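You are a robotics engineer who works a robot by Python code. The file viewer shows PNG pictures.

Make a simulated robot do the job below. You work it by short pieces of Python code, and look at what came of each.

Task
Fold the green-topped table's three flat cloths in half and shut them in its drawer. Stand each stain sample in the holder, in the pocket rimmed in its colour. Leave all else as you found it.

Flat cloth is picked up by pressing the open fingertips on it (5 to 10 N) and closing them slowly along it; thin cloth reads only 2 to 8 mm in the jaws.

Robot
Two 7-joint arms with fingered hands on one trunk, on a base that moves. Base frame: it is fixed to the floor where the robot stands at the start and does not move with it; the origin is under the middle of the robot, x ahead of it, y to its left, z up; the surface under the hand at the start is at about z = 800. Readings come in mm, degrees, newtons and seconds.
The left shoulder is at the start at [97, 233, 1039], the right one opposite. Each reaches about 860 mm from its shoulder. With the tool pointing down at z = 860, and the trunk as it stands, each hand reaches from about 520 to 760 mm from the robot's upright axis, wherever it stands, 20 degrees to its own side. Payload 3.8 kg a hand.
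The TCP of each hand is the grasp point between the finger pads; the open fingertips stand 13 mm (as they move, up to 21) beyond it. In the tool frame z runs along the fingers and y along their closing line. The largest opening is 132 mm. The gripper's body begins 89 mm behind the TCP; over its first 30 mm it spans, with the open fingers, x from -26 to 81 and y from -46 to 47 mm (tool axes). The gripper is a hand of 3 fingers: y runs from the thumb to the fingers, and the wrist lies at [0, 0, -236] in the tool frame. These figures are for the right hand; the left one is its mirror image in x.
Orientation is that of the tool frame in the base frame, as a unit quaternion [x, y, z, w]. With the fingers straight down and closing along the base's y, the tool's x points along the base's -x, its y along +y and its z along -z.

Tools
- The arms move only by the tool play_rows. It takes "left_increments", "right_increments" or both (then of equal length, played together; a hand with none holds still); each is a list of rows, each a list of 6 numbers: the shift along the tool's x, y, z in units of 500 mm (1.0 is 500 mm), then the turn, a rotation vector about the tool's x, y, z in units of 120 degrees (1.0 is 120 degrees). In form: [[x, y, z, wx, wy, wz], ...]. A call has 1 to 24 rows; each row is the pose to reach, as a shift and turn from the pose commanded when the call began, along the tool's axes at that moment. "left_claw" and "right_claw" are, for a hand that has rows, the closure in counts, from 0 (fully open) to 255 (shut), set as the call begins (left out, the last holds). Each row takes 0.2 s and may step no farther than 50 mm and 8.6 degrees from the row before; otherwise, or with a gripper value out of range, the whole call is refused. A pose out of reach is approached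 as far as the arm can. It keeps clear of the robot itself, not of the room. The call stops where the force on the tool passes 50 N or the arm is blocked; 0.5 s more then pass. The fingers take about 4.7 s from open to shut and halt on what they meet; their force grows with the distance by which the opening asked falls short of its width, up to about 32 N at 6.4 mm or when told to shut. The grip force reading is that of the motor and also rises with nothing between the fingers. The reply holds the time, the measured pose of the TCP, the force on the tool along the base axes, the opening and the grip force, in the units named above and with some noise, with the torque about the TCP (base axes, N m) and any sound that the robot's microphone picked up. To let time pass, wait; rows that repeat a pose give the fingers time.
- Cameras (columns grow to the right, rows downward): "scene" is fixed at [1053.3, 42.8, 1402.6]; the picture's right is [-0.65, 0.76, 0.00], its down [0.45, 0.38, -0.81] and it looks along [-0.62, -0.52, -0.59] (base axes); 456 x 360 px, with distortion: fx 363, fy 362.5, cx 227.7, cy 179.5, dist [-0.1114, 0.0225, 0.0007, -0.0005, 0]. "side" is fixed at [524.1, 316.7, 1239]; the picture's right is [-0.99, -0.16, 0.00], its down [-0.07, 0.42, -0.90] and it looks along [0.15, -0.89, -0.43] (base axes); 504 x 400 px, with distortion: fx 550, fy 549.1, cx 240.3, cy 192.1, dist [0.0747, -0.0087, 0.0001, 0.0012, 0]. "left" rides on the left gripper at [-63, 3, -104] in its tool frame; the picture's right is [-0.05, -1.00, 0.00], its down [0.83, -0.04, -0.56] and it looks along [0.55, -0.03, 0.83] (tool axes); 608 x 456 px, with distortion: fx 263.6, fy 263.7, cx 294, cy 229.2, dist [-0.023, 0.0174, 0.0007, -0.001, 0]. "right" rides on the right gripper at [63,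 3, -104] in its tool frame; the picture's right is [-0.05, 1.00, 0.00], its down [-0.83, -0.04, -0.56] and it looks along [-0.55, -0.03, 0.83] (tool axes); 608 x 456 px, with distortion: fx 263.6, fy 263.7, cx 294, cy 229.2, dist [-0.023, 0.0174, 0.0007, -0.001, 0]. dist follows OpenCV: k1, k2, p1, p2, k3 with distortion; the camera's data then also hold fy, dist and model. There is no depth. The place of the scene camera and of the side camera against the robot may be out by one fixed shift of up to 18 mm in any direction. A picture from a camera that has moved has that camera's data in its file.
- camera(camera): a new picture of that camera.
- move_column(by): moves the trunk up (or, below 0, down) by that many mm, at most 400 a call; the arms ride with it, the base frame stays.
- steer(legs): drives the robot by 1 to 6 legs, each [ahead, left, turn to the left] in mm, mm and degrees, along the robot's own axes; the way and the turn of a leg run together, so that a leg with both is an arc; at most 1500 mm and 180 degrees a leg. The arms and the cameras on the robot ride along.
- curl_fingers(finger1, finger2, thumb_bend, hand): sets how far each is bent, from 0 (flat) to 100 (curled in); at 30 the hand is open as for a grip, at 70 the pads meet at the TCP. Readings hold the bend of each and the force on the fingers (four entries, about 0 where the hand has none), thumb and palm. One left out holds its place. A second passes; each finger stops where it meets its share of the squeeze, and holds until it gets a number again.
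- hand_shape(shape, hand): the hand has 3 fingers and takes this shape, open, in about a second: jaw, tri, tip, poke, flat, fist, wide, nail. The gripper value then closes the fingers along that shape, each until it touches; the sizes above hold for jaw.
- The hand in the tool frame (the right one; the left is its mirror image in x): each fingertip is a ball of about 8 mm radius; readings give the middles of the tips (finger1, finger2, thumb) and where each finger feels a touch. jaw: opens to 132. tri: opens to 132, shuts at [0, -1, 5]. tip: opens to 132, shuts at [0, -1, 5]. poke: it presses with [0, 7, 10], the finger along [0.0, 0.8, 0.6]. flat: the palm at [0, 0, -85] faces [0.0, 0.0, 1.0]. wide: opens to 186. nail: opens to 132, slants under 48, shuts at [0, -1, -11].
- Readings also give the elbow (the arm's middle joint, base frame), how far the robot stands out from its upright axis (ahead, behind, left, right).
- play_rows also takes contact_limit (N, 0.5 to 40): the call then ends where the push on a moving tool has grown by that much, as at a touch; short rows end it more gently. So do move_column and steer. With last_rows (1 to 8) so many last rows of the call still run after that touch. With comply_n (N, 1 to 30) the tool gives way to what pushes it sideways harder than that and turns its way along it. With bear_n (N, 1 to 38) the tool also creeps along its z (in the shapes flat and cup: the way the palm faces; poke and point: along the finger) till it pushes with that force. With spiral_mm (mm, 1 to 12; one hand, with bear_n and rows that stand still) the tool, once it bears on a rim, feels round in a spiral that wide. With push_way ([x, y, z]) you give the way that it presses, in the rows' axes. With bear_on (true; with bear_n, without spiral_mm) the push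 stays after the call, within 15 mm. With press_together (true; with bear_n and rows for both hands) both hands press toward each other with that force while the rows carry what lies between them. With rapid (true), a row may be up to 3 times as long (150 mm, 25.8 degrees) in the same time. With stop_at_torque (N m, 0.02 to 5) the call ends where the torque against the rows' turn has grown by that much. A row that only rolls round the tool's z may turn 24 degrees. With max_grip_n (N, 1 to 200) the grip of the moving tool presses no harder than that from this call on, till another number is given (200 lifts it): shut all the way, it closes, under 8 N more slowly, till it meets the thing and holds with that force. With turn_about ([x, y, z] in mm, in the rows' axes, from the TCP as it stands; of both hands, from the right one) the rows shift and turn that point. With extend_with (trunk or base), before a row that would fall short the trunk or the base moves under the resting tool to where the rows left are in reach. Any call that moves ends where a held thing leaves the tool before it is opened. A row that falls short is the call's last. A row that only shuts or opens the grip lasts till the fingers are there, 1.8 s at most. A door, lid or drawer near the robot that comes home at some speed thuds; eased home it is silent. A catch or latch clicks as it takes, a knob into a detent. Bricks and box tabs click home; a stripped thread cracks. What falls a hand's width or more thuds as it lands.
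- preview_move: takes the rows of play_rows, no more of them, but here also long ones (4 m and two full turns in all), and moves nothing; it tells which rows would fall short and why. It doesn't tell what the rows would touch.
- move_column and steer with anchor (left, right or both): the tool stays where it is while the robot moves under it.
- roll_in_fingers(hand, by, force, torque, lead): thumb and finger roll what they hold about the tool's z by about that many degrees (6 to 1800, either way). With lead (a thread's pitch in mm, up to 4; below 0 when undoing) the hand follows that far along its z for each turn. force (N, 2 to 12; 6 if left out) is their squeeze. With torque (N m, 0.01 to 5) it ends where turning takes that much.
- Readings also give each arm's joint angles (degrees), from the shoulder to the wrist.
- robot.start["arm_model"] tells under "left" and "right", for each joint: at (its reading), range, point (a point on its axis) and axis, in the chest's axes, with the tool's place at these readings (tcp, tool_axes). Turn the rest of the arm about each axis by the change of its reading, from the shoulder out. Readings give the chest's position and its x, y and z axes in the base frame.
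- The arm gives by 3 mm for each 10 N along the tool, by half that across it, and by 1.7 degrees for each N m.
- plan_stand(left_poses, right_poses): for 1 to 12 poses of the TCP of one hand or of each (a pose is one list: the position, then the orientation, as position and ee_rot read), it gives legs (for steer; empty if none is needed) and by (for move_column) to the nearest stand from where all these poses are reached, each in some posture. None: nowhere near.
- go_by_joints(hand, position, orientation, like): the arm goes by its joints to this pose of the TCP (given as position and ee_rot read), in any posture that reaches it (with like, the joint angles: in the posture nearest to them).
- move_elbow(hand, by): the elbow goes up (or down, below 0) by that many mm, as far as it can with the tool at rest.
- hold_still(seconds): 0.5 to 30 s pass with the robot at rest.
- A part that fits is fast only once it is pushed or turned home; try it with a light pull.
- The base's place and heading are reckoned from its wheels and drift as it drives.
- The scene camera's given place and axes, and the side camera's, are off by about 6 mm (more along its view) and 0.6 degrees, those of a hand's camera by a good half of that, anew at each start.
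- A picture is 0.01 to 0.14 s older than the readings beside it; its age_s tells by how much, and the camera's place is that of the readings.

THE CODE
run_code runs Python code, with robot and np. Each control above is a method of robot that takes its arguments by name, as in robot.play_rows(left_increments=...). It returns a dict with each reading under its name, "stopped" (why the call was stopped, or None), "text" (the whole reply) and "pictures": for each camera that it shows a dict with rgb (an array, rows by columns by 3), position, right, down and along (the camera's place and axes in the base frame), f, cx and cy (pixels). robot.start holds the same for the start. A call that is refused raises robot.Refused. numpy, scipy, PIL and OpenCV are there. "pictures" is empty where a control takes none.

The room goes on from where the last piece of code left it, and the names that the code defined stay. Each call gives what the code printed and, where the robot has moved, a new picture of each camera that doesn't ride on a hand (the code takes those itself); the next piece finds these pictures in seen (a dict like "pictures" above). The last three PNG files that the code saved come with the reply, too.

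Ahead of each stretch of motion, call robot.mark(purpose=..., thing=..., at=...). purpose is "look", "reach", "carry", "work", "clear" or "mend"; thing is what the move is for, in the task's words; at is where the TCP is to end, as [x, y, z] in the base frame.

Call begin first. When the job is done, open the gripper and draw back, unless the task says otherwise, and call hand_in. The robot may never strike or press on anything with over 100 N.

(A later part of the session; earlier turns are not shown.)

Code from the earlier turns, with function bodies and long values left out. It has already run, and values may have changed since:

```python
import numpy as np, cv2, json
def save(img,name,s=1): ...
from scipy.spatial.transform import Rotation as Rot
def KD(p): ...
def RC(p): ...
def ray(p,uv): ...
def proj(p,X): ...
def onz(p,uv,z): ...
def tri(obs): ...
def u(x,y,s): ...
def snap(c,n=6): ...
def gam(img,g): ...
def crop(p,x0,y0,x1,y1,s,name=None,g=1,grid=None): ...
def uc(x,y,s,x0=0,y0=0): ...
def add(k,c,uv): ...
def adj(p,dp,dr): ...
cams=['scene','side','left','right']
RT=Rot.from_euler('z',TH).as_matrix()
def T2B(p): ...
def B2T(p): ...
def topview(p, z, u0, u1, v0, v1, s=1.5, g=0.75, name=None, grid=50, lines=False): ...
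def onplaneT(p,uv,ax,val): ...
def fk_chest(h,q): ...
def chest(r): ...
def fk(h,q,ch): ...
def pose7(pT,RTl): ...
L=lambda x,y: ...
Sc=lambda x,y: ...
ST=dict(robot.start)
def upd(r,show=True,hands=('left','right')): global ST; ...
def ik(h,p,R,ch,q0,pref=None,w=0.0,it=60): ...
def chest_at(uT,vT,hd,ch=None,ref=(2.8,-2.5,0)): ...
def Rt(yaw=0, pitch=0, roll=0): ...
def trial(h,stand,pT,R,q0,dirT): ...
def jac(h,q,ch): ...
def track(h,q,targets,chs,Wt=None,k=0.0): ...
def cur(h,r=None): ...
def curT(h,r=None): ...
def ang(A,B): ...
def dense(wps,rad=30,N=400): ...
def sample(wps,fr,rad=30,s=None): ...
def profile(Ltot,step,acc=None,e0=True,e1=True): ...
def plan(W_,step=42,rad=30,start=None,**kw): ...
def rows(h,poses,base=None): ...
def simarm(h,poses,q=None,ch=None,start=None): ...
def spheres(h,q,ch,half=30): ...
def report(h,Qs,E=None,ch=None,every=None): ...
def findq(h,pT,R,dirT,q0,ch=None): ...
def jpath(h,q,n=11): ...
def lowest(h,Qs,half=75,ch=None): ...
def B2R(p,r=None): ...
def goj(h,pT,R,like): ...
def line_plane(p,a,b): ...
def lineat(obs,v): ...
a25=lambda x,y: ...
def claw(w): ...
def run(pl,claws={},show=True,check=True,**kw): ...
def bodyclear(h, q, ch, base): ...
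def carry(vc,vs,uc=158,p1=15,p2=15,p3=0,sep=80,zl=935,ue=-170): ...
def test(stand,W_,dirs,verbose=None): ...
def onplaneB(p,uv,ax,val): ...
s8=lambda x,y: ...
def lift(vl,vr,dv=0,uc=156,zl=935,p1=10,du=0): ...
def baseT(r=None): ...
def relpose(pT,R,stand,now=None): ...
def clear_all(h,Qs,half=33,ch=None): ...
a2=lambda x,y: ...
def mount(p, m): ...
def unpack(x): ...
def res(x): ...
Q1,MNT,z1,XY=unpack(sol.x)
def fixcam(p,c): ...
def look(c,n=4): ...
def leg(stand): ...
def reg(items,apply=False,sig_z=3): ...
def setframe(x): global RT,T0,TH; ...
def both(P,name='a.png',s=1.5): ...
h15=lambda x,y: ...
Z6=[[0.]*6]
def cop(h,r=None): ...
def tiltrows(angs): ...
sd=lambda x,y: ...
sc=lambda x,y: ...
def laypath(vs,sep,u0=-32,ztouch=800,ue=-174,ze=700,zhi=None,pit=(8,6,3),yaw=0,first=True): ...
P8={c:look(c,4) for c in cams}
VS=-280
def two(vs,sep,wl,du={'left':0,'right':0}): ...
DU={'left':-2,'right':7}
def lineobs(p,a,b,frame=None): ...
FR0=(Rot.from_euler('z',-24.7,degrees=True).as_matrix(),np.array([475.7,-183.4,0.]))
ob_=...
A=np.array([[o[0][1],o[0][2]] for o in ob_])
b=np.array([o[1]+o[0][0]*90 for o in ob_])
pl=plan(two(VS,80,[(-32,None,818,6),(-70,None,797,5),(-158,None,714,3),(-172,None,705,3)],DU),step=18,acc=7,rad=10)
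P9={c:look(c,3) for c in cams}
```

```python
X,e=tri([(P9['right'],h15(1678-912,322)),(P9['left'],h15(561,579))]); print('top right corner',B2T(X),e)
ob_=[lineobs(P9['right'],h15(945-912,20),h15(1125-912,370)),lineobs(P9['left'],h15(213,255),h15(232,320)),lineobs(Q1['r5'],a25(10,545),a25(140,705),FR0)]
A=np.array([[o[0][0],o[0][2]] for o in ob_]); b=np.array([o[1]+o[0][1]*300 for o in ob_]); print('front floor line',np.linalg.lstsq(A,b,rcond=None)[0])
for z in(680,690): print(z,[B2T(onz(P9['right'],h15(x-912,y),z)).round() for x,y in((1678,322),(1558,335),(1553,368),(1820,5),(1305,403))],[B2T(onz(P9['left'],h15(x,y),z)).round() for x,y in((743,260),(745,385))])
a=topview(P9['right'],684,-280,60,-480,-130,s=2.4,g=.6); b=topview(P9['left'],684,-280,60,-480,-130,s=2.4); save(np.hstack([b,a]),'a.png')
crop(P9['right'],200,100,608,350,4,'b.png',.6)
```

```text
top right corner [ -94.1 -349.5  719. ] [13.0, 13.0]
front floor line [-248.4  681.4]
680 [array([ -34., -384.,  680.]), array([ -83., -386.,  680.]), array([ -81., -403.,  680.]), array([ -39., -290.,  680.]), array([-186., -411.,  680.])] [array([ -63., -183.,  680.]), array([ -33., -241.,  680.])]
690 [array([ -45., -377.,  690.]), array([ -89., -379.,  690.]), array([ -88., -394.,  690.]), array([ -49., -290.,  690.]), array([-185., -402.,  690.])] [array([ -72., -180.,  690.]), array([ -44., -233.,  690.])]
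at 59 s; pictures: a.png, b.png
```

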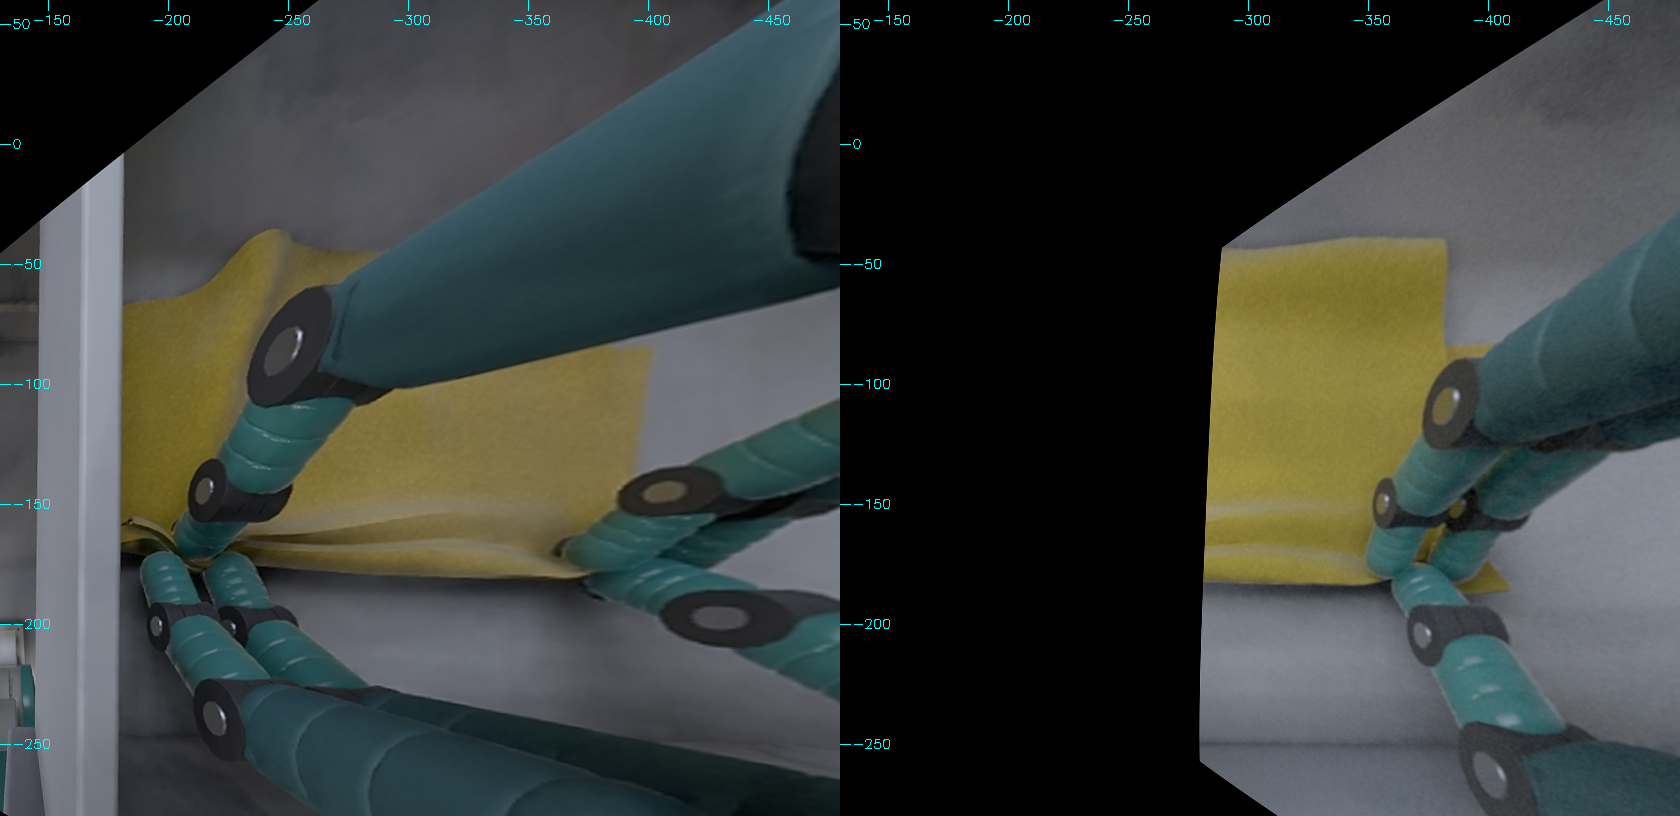

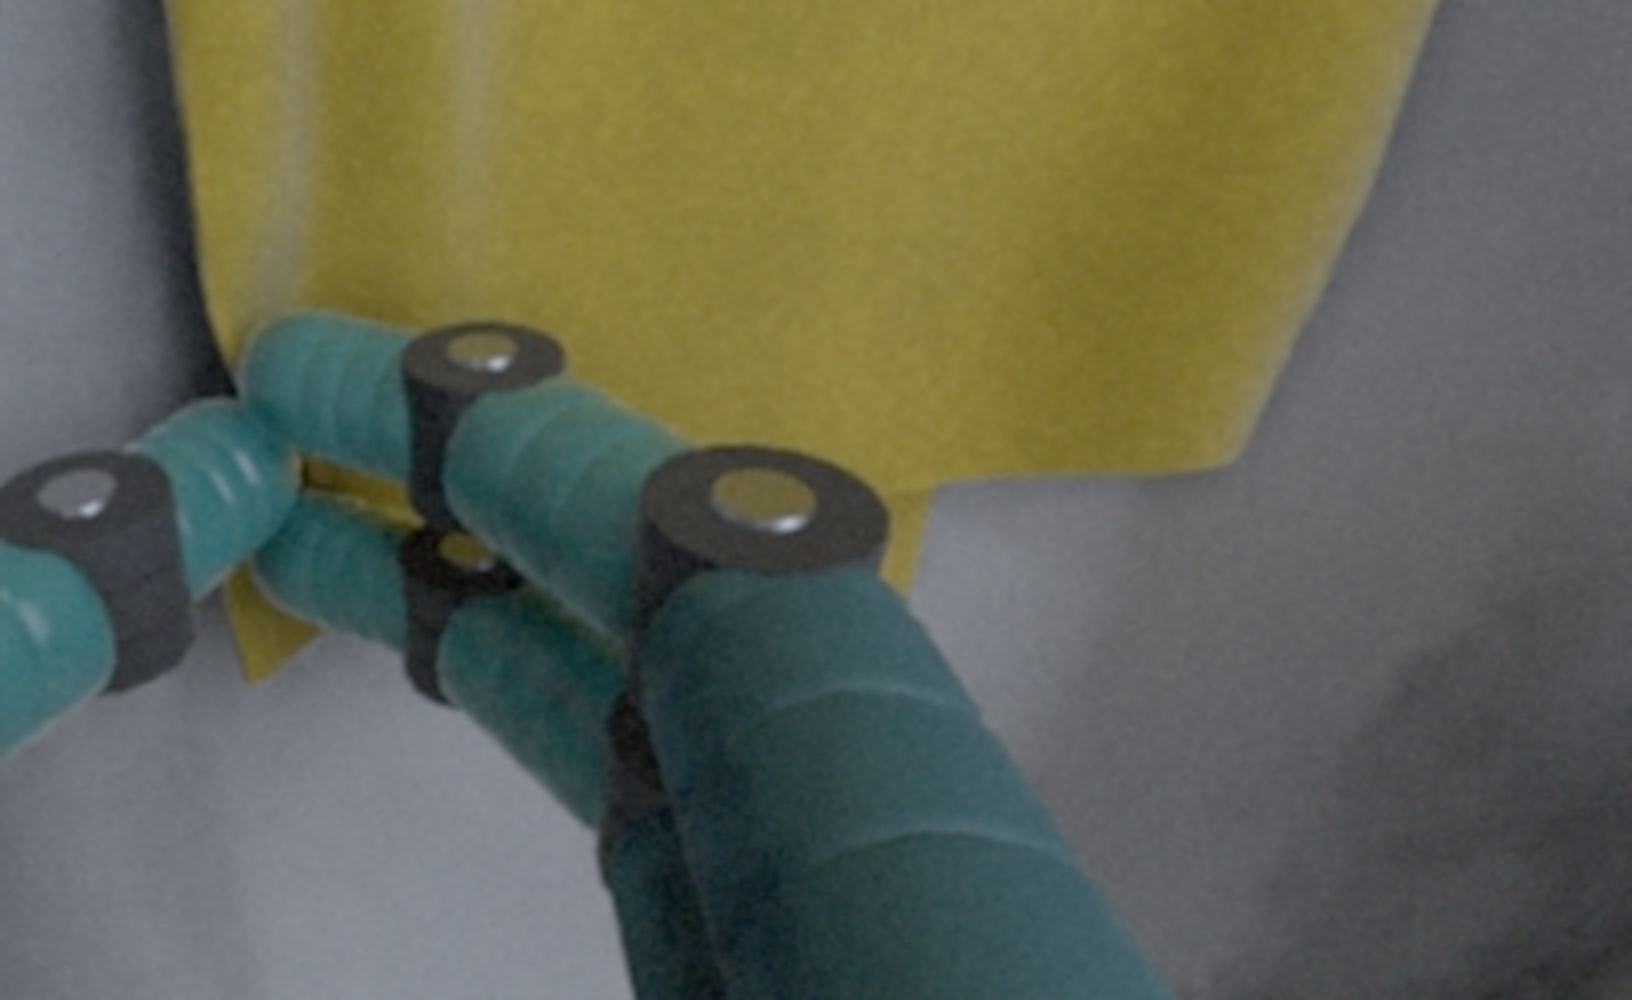

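```python
ZD=681.
robot.mark(purpose='clear',thing='yellow cloth',at=list(T2B([-110,VS-80,790])))
pl=plan({h:[(curT(h)[0]+[-3,0,-5],curT(h)[1])] for h in('left','right')},step=3,acc=3)
pl={h:pl[h]+[pl[h][-1]]*3 for h in pl}
r=run(pl,{'left':34,'right':34},check=False)
pl=plan(two(VS,80,[(-172,None,735,2),(-110,None,800,0)],{'left':0,'right':0}),step=22,acc=6,rad=15)
r=run(pl)
P10={c:look(c,3) for c in cams}
both(P10,'b.png')
def drawerview(P,name='a.png',v0=-480,v1=-130,s=2.4,z=684):
    save(np.hstack([topview(P['left'],z,-280,60,v0,v1,s=s),topview(P['right'],z,-280,60,v0,v1,s=s,g=.6)]),name)
drawerview(P10)
```

```text
t 60.5 stopped: None | base [32.8, -208.0, -24.5] chest [20.7, -201.2, 1180.5] pitch 8.1 out [380.0, 280.0, 340.0, 510.0] trunk [-478.0, 4.0]
  left T [-176.6 -198.9  699.3] F [-0.   0.1 -0.2] w 34.7 g 0.0 elb [ -97.5   72.7 1012.9] q [65.3, 21.7, -97.8, 114.1, -133.2, 80.3, 113.9]
  right T [-167.  -360.6  699.5] F [-0.5 -0.7 -0.2] w 33.5 g 0.2 elb [-209.8 -652.5  992. ] q [39.8, 49.7, -78.1, 128.5, 35.9, -83.6, 88.3]
left n 9 walls {'right': (550, 'hand', 8), 'back': (478, 'upper', 8)} min joint margin [94. 45. 50. 26. 32. 32. 58.] err 0.0 max dq 4 end q [  76.   29.  -85.  116. -113.   83.  104.] elbow [ -65.   92. 1085.]
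right n 9 walls {'right': (62, 'upper', 4), 'back': (531, 'fing', 8)} min joint margin [106.  73.  69.  10. 104.  25.  82.] err 0.0 max dq 5 end q [ 52.  54. -66. 131.  60. -90.  85.] elbow [-162. -654. 1050.]
t 62.7 stopped: None | base [32.8, -207.9, -24.5] chest [20.2, -200.9, 1180.9] pitch 8.0 out [400.0, 280.0, 360.0, 520.0] trunk [-478.0, 4.0]
  left T [-110.3 -200.1  800. ] F [ 0.2 -0.  -0.4] w 34.7 g 0.1 elb [ -66.    92.9 1086. ] q [76.0, 29.0, -85.2, 116.0, -113.2, 82.5, 103.6]
  right T [-110.3 -360.3  800.4] F [-0.6 -0.4 -0.6] w 33.5 g 0.1 elb [-162.7 -654.1 1050.1] q [52.0, 53.7, -66.4, 131.2, 59.8, -90.3, 84.9]
at 63 s; pictures: scene, side, b.png, a.png
```

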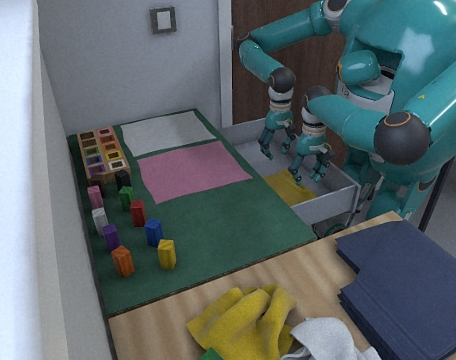

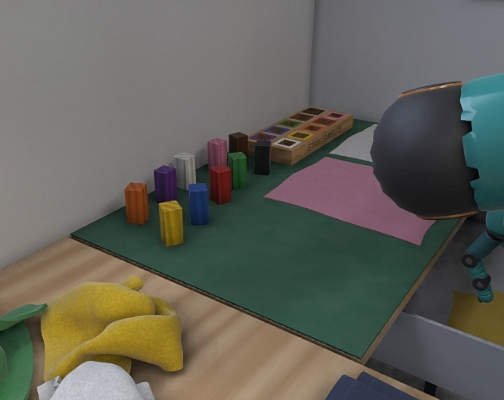

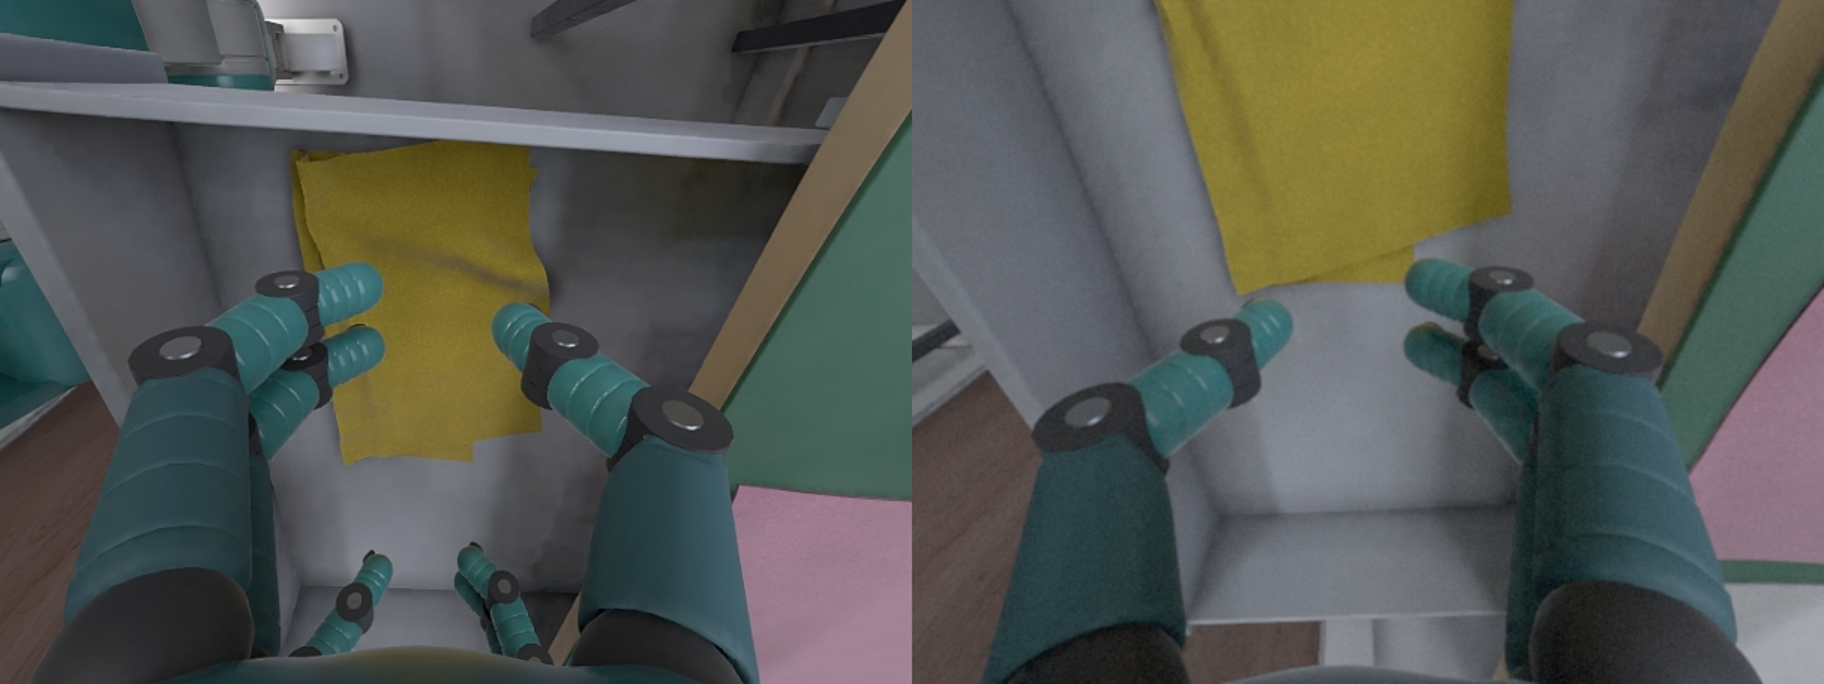

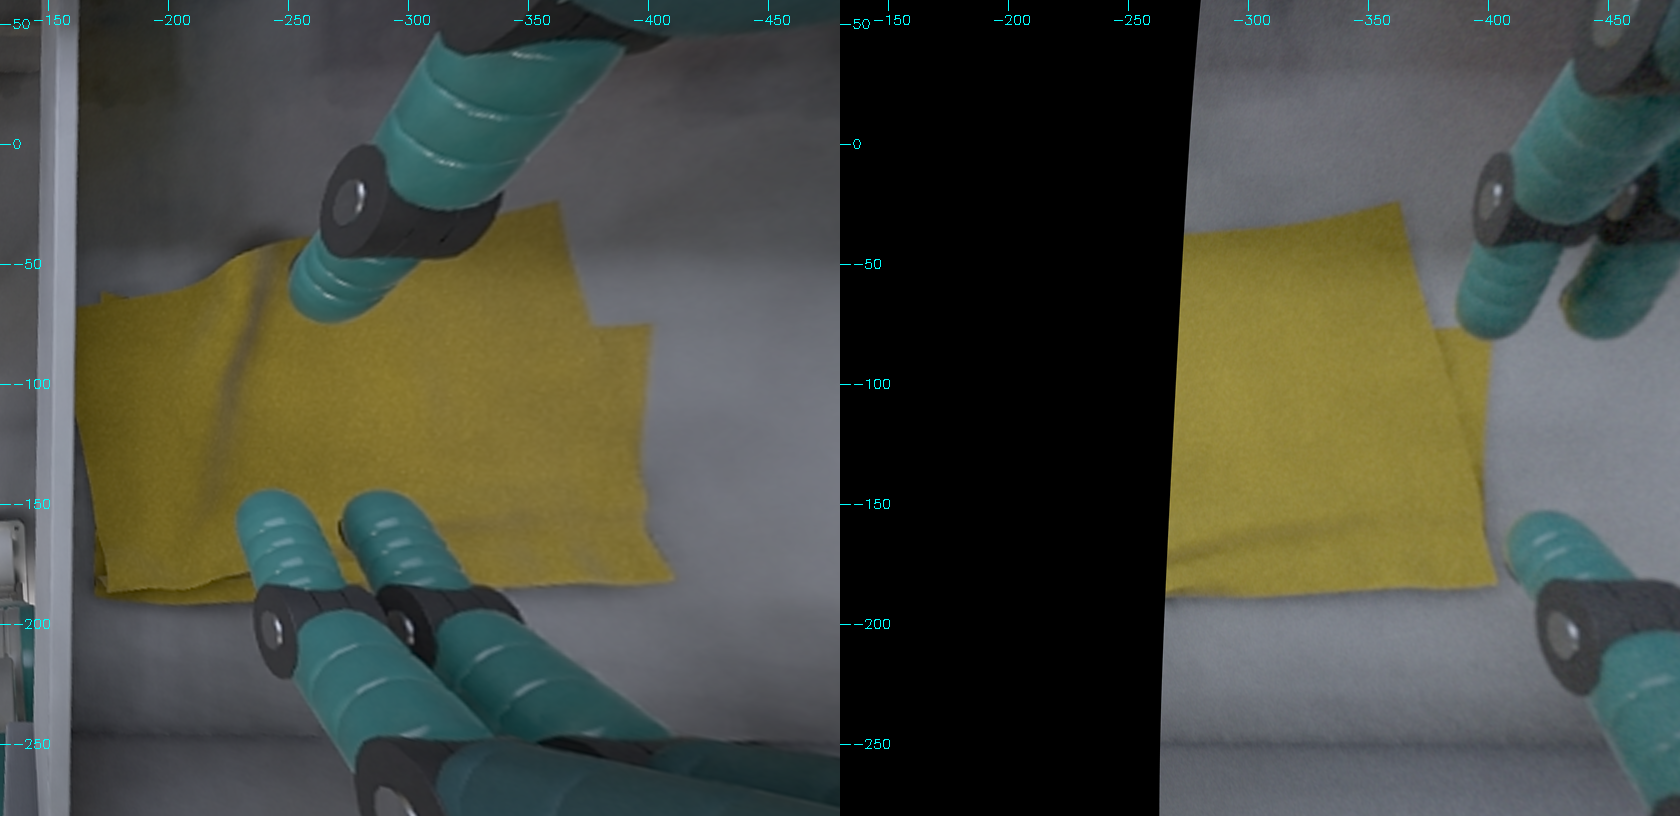

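```python
PIV=np.array([-176,-160.])
def rotabout(p,deg): 
    c,s=np.cos(np.radians(deg)),np.sin(np.radians(deg)); d=np.array(p[:2])-PIV
    return np.r_[PIV+[c*d[0]-s*d[1],s*d[0]+c*d[1]],p[2]]
A0=np.array([-117,-364,ZD+13+3+4.])
robot.mark(purpose='mend',thing='yellow cloth',at=list(T2B(rotabout(A0,-14))))
pl=plan({'right':[(A0,Rt(7,0.5))]},step=20,acc=6)
r=run(pl,{'right':40})
r=upd(robot.play_rows(right_increments=Z6*4,bear_n=2),hands=['right']); print(cop('right'))
p,R=curT('right')
pl={'right':[(rotabout(p,-a),Rot.from_euler('z',-a,degrees=True).as_matrix()@R) for a in(1,2.2,3.5,4.5)]}
r=run(pl,check=False,bear_n=2); print(cop('right'))
P11={c:look(c,3) for c in('left','right')}
both(P11,'b.png'); drawerview(P11)
```

```text
right n 8 walls {'right': (64, 'upper', 0), 'back': (531, 'fing', 0)} min joint margin [111.  73.  72.  13. 105.  25.  88.] err 0.0 max dq 3 end q [ 45.  50. -75. 120.  47. -80.  74.] elbow [-185. -646. 1011.]
t 64.8 stopped: None | base [32.8, -208.0, -24.5] chest [20.3, -201.0, 1180.9] pitch 8.0 out [400.0, 280.0, 360.0, 510.0] trunk [-478.0, 4.0]
  right T [-116.8 -363.7  700.6] F [-0.4 -0.5 -0.3] w 38.6 g 0.0 elb [-188.  -646.8 1008. ] q [44.4, 49.8, -74.3, 120.0, 46.6, -79.6, 73.5]
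t 65.9 stopped: None | base [32.8, -208.0, -24.5] chest [20.2, -201.0, 1180.9] pitch 8.0 out [400.0, 280.0, 360.0, 510.0] trunk [-478.0, 4.0]
  right T [-116.9 -363.8  697.4] F [-0.6 -0.6  0.2] w 38.6 g 0.0 elb [-188.5 -646.  1007. ] q [44.2, 49.6, -74.5, 119.6, 46.3, -79.3, 73.3]
(np.float64(0.2), 219.9)
t 67.2 stopped: None | base [32.8, -207.9, -24.5] chest [20.2, -200.9, 1180.9] pitch 8.0 out [400.0, 280.0, 360.0, 510.0] trunk [-478.0, 4.0]
  right T [-132.3 -367.9  696.4] F [-0.2 -0.3  1.8] w 40.2 g 0.1 elb [-200.9 -652.9 1002. ] q [41.7, 50.4, -74.1, 122.1, 44.0, -80.2, 78.5]
(np.float64(1.8), 15.8)
at 67 s; pictures: scene, side, b.png, a.png
```

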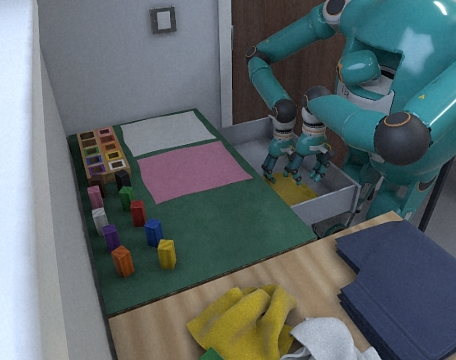

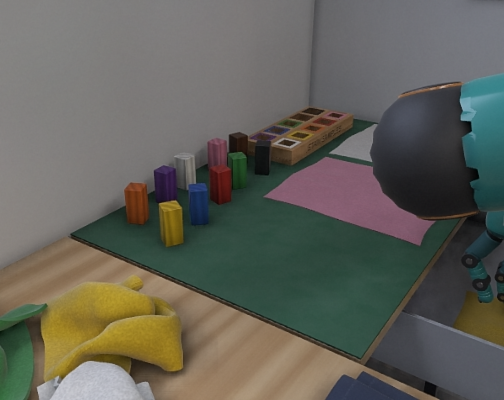

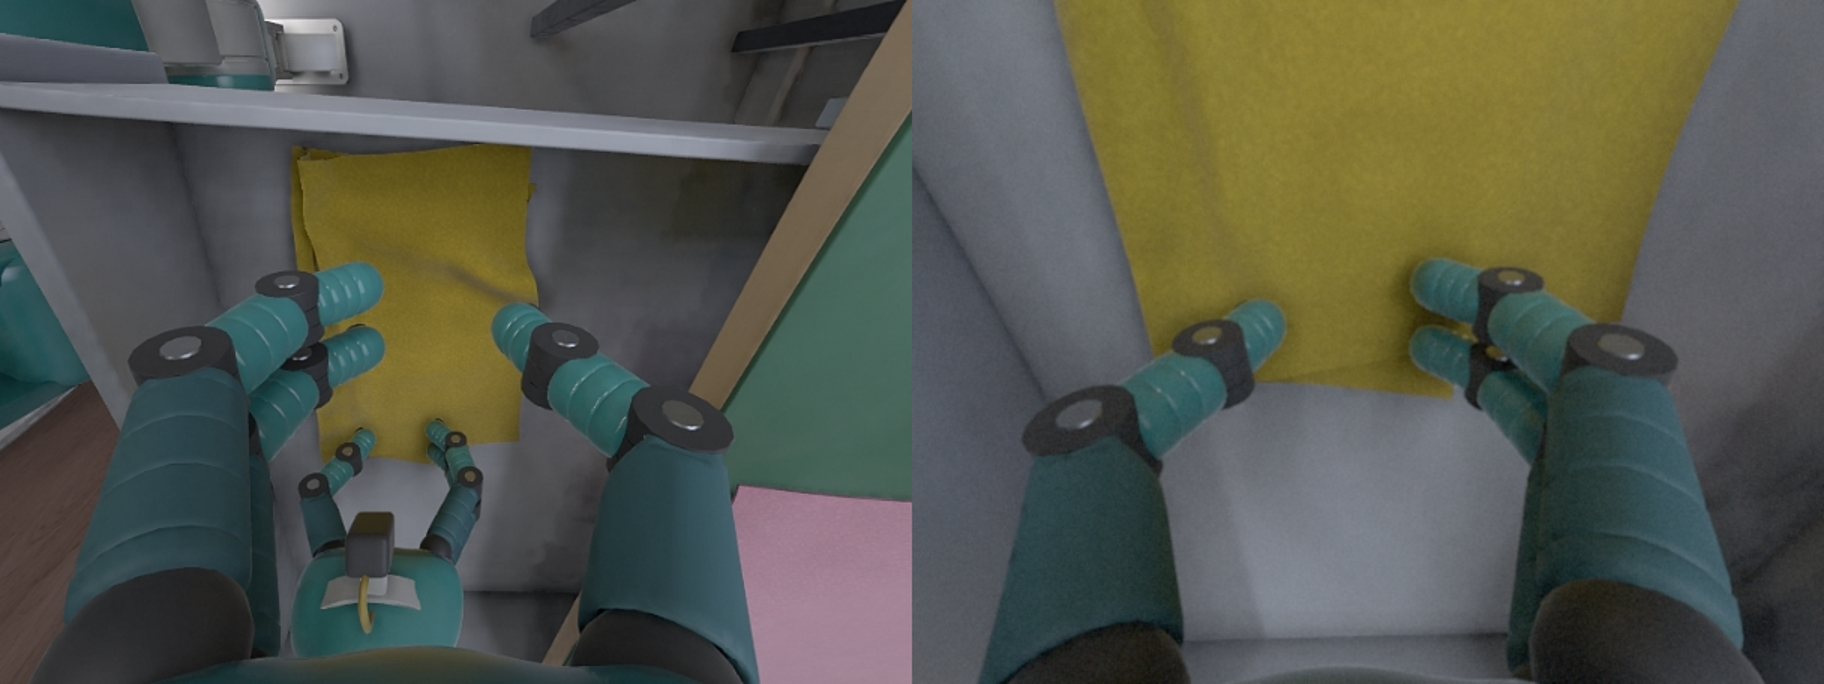

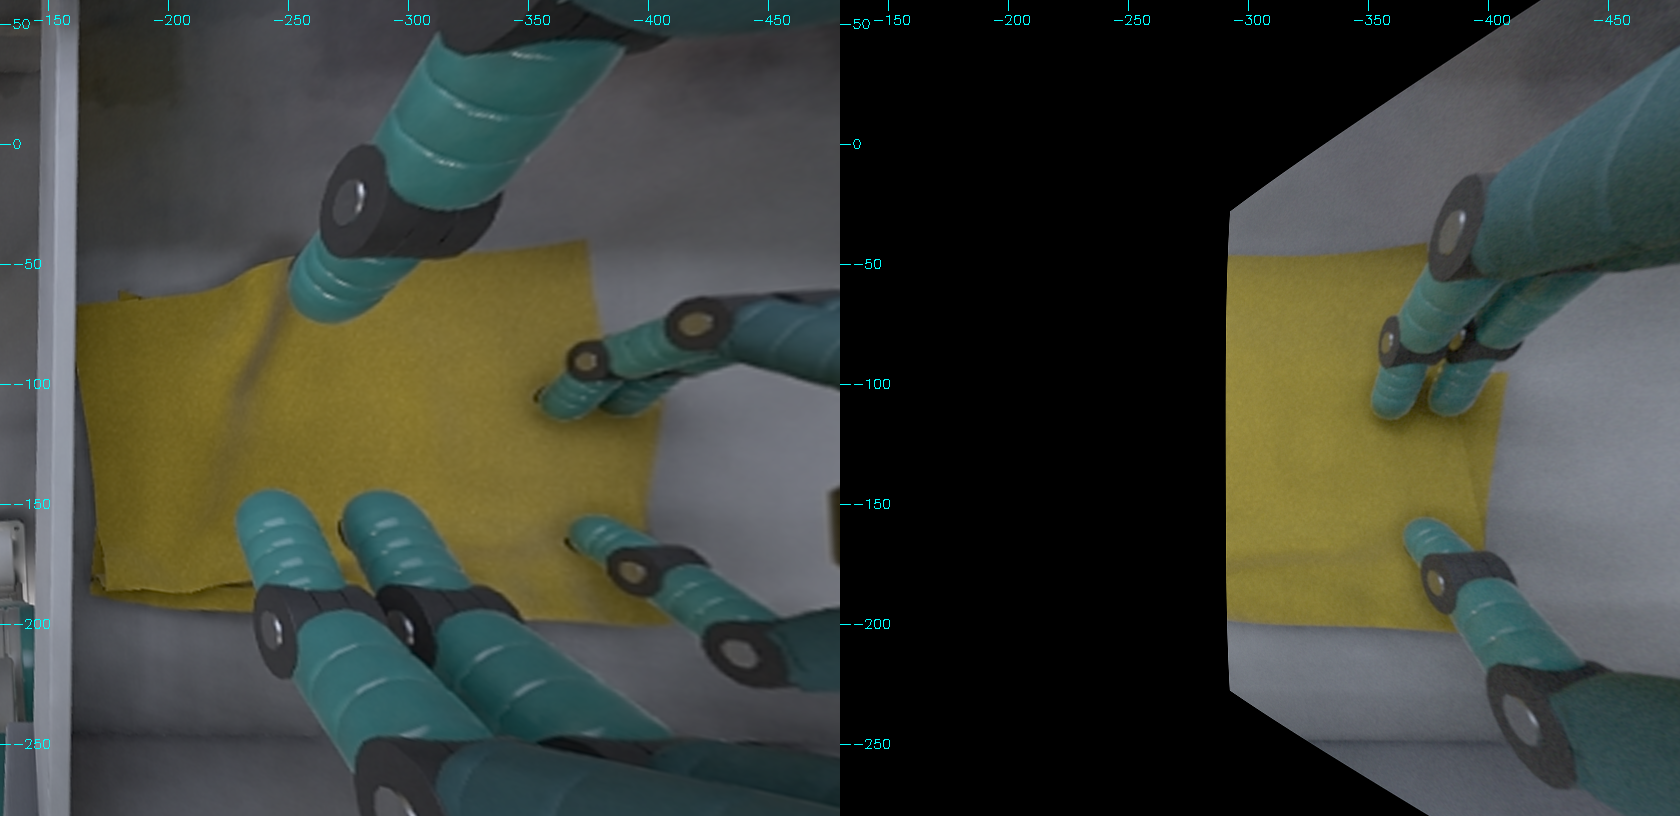

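```python
def wrenchT(h,r=None):
    r=r or ST; return np.array(r[h+'_wrist_force'])@RT, np.array(r[h+'_torque'])@RT
TARE={}
def tare(h): TARE[h]=wrenchT(h)
def cop(h):
    F,Tq=wrenchT(h); F=F-TARE[h][0]; Tq=Tq-TARE[h][1]
    return round(float(F[2]),1), round(float(-(Tq[1]+0.013*F[0])/max(F[2],.5)*1000),1)
p,R=curT('right')
B0=np.array([-64,-350,699.])
robot.mark(purpose='mend',thing='yellow cloth',at=list(T2B(B0)))
r=run(plan({'right':[(p+[0,0,13],R),(B0+[0,0,11],Rt(8,1)),(B0,Rt(8,1))]},step=14,acc=5,rad=8),{'right':26})
tare('right')
r=upd(robot.play_rows(right_increments=Z6*5,bear_n=6),hands=['right']); print(cop('right'),r['right_fingertips'])
P11={c:look(c,3) for c in('left','right')}
drawerview(P11)
```

```text
right n 10 walls {'right': (64, 'upper', 1), 'back': (485, 'fing', 9)} min joint margin [108.  69.  73.  21. 112.  34.  93.] err 0.0 max dq 2 end q [ 49.  46. -73. 110.  51. -79.  68.] elbow [-164. -623. 1010.]
t 69.7 stopped: None | base [32.8, -208.0, -24.5] chest [20.2, -201.0, 1180.9] pitch 8.0 out [400.0, 280.0, 360.0, 480.0] trunk [-478.0, 4.0]
  right T [ -64.5 -349.4  698.8] F [-0.5 -0.6 -0.2] w 25.7 g 0.0 elb [-164.8 -623.4 1008. ] q [48.4, 45.4, -71.9, 110.4, 50.9, -79.1, 67.2]
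t 70.9 stopped: None | base [32.8, -208.0, -24.5] chest [19.9, -200.8, 1180.9] pitch 7.9 out [400.0, 280.0, 360.0, 480.0] trunk [-478.0, 4.0]
  right T [ -64.4 -349.3  695.5] F [-1.1 -1.7  7.2] w 25.7 g 0.1 elb [-165.3 -622.3 1006. ] q [48.2, 45.1, -72.0, 109.6, 51.0, -78.8, 66.7]
(7.4, -17.8) [[11.7, 21.1, 4.9], [-11.8, 20.3, 5.4], [-0.5, -21.3, 3.5]]
at 71 s; pictures: scene, side, a.png
```

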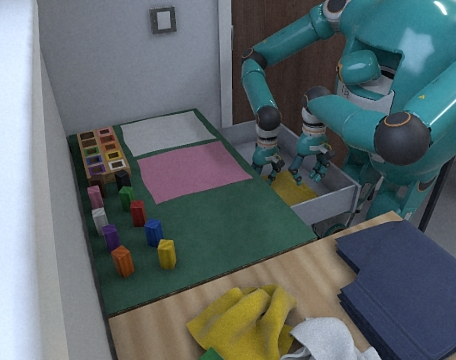

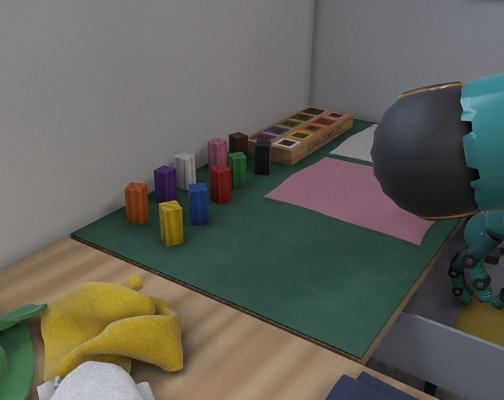

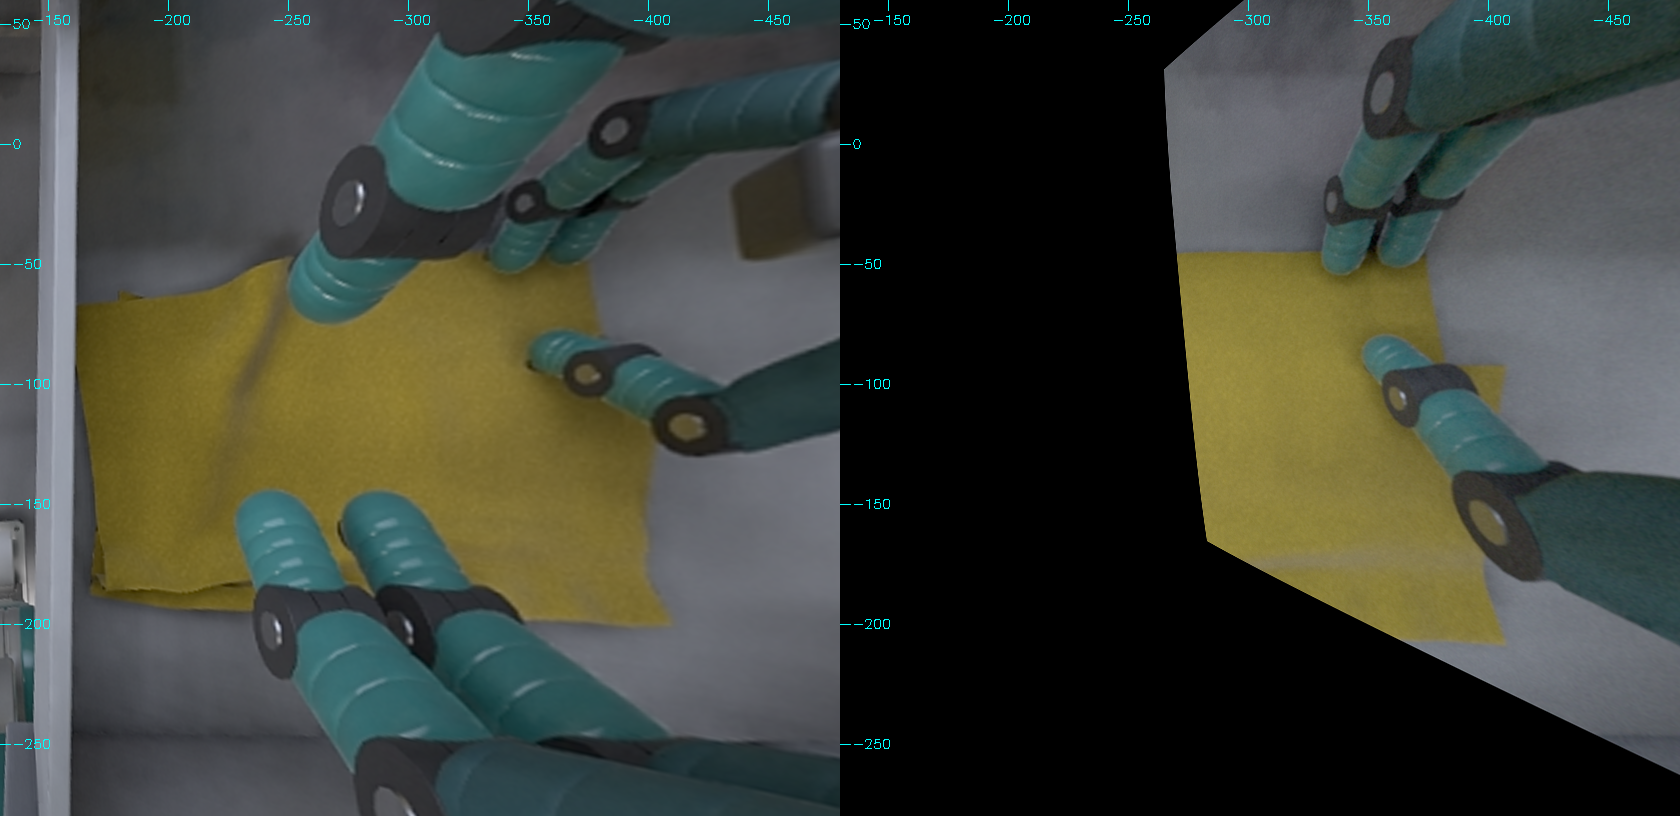

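```python
r=upd(robot.play_rows(right_increments=tiltrows([-.3,-.6,-.6]),bear_n=6),hands=['right']); print(cop('right'))
r=upd(robot.play_rows(right_increments=Z6*9,right_claw=255,bear_n=6,max_grip_n=16),hands=['right']); print(cop('right'),r['right_fingertips'])
P11={c:look(c,2) for c in('left','right')}
drawerview(P11)
p,R=curT('right')
r=run(plan({'right':[(p+[-4,-2,25],R)]},step=8,acc=3),check=False); print(r['right_fingertips'])
P12={c:look(c,2) for c in('left','right')}
drawerview(P12,'b.png'); both(P12,'c.png')
```

```text
t 71.8 stopped: None | base [32.8, -207.9, -24.5] chest [20.1, -200.8, 1180.9] pitch 8.0 out [400.0, 280.0, 360.0, 480.0] trunk [-478.0, 4.0]
  right T [ -64.1 -349.4  695.7] F [-0.2  0.2  4.6] w 25.4 g 0.0 elb [-163.9 -620.5 1006. ] q [48.5, 44.9, -72.0, 109.3, 51.4, -79.3, 66.6]
(4.8, -20.4)
t 73.8 stopped: None | base [32.8, -207.9, -24.5] chest [20.0, -200.8, 1180.9] pitch 8.0 out [400.0, 280.0, 360.0, 480.0] trunk [-478.0, 4.0]
  right T [ -63.9 -349.5  695.5] F [-1.  -0.4  3.9] w 0.0 g 16.2 elb [-164.9 -620.6 1006.1] q [48.4, 44.9, -72.1, 109.4, 51.2, -79.2, 66.6]
(4.1, -5.0) [[11.9, 4.1, 4.5], [-12.1, 2.6, 4.3], [-0.1, -5.1, 4.2]]
t 75.5 stopped: None | base [32.8, -208.0, -24.5] chest [20.3, -201.0, 1180.9] pitch 8.0 out [400.0, 280.0, 360.0, 490.0] trunk [-478.0, 4.0]
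  right T [ -68.  -351.9  719.3] F [-0.3 -0.7 -0.6] w 0.0 g 16.2 elb [-162.7 -627.5 1016.1] q [49.3, 46.8, -70.7, 113.7, 52.9, -81.9, 68.1]
[[11.9, -1.3, 2.8], [-12.1, 2.6, 4.3], [-0.7, -4.5, 2.6]]
at 76 s; pictures: scene, side, a.png, b.png, c.png
```

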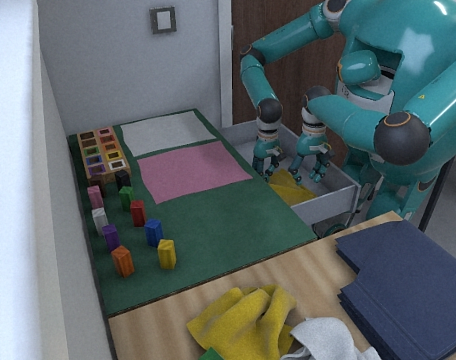

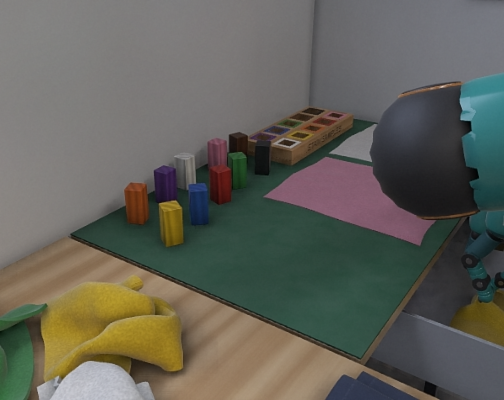

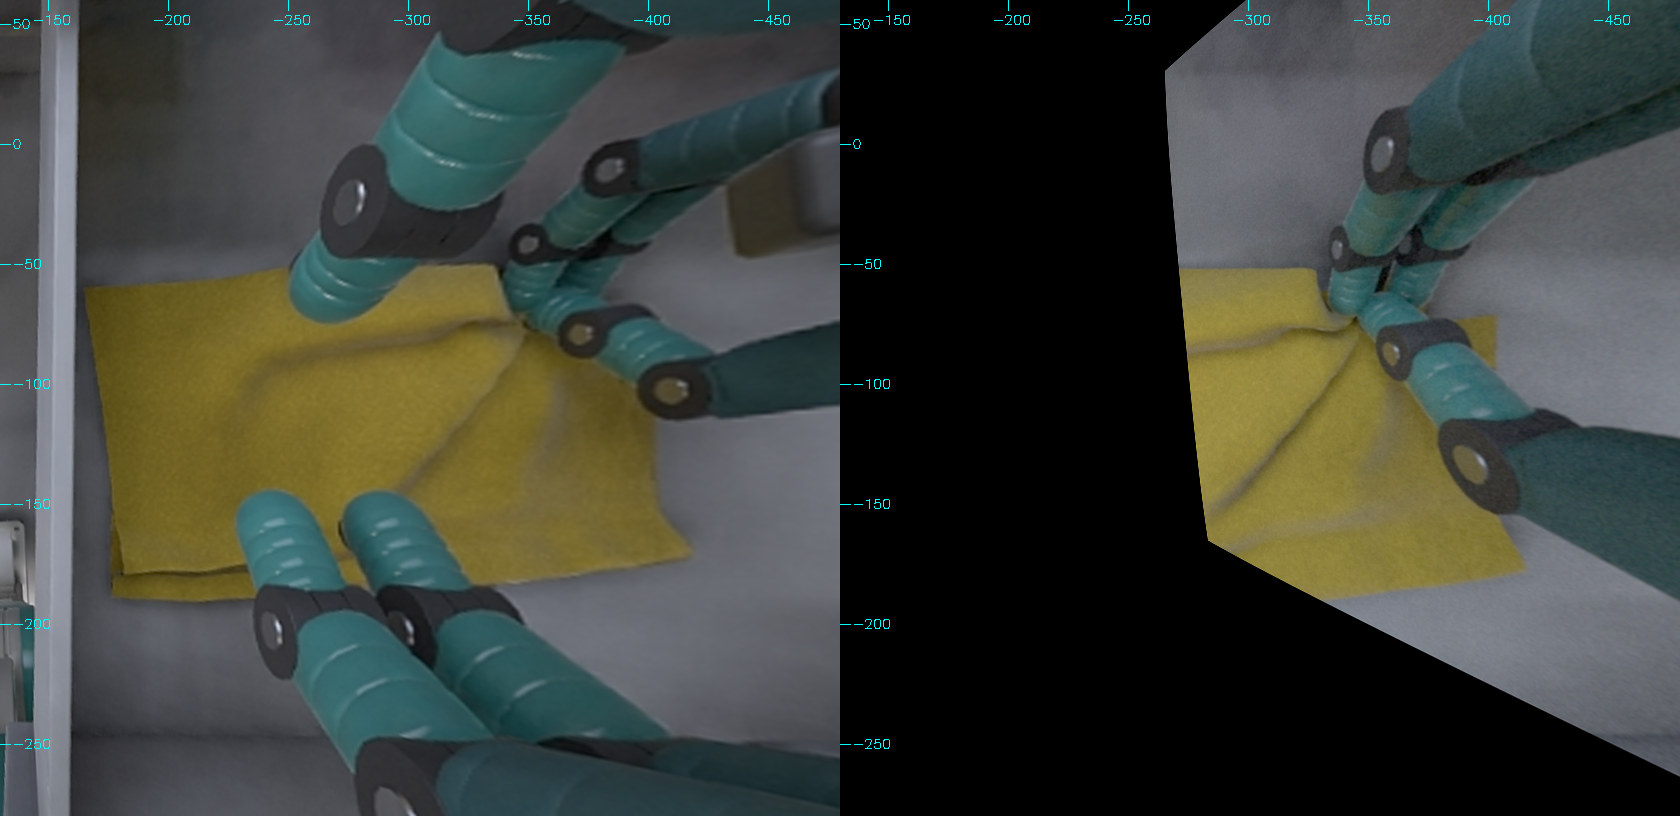

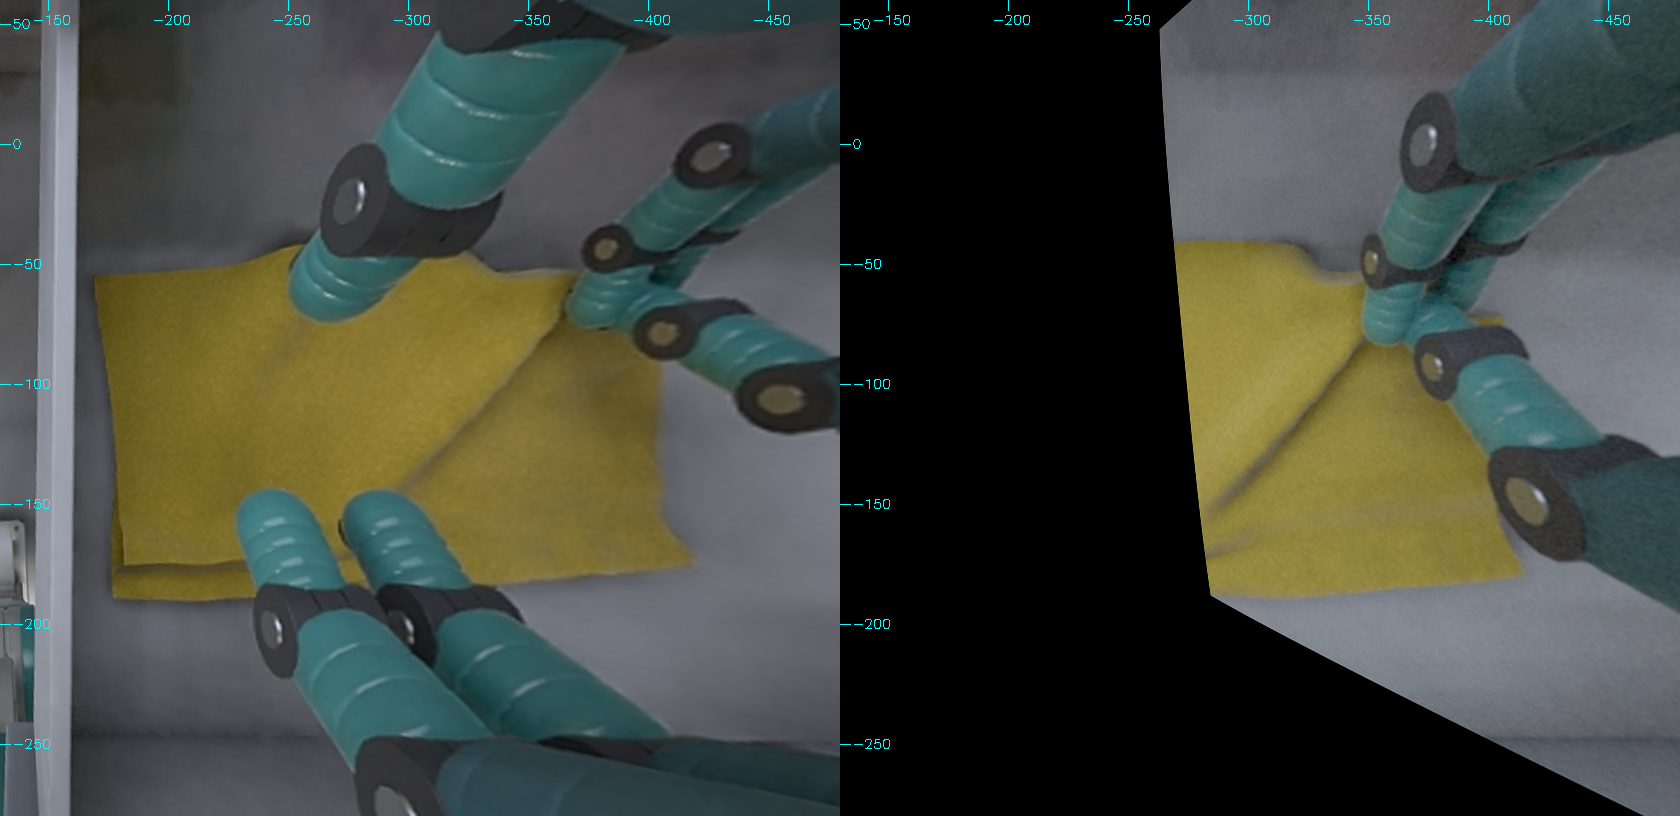

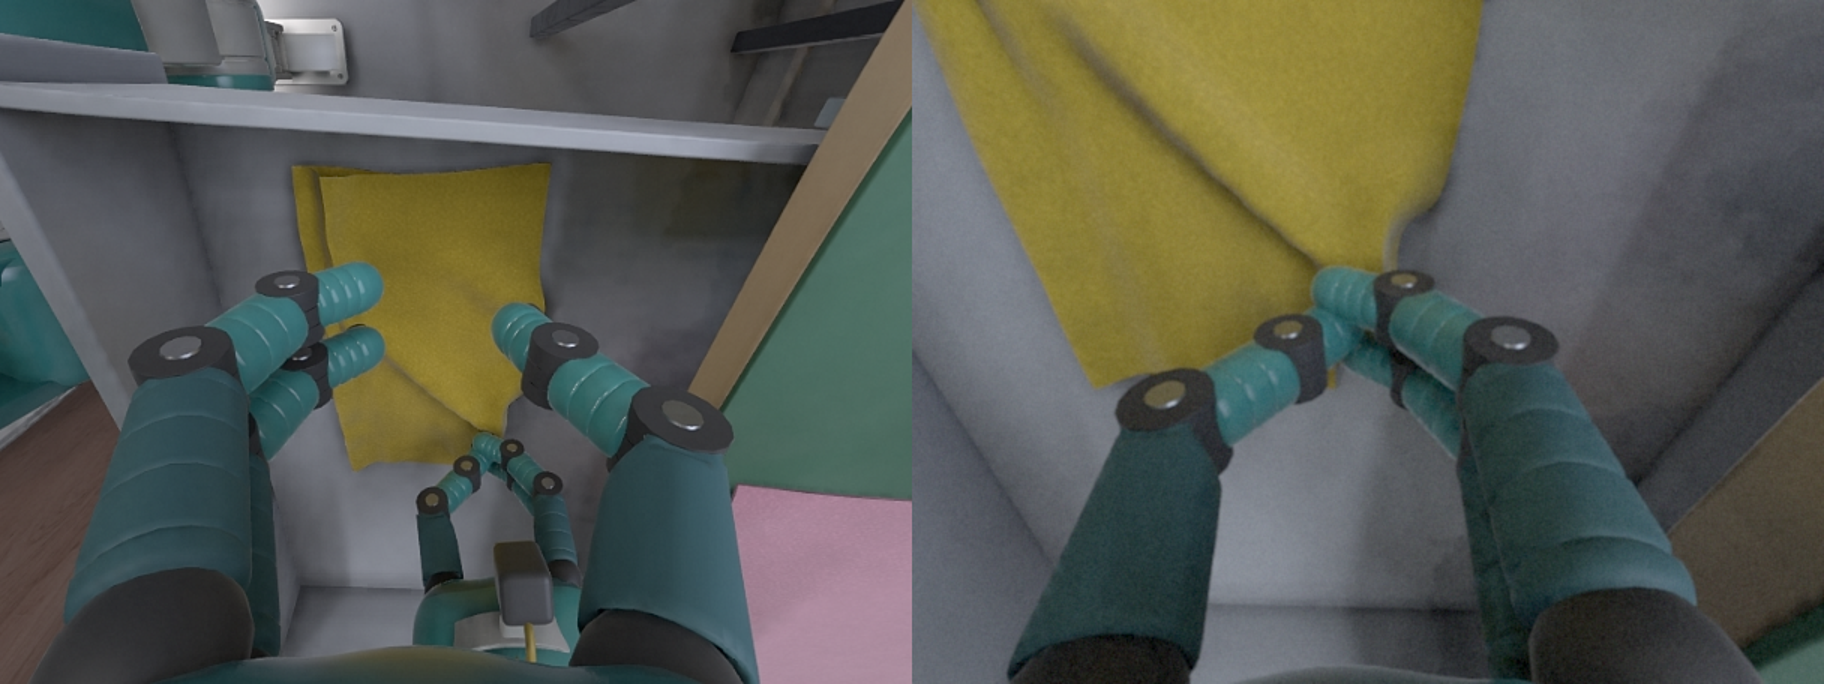

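```python
robot.mark(purpose='mend',thing='yellow cloth',at=list(T2B([-110,-381,700])))
pl=plan({'right':[([-105,-362,742],Rt(4,-3)),([-158,-374,742],Rt(0,-10))]},step=14,acc=4,rad=12)
r=run(pl)
P12={c:look(c,2) for c in('left','right')}
drawerview(P12,'b.png'); both(P12,'c.png')
```

```text
right n 11 walls {'right': (58, 'upper', 10), 'back': (490, 'fing', 0)} min joint margin [110.  70.  76.  18. 103.  28.  93.] err 0.0 max dq 2 end q [ 44.  53. -69. 126.  61. -87.  79.] elbow [-192. -660. 1020.]
t 78.0 stopped: None | base [32.8, -208.0, -24.5] chest [20.2, -201.0, 1180.9] pitch 8.0 out [400.0, 280.0, 360.0, 520.0] trunk [-478.0, 4.0]
  right T [-157.9 -374.   741.7] F [-0.2 -0.7  0. ] w 0.0 g 15.5 elb [-193.2 -660.3 1017.9] q [43.6, 52.7, -68.2, 125.6, 60.4, -87.0, 78.6]
at 78 s; pictures: scene, side, b.png, c.png
```

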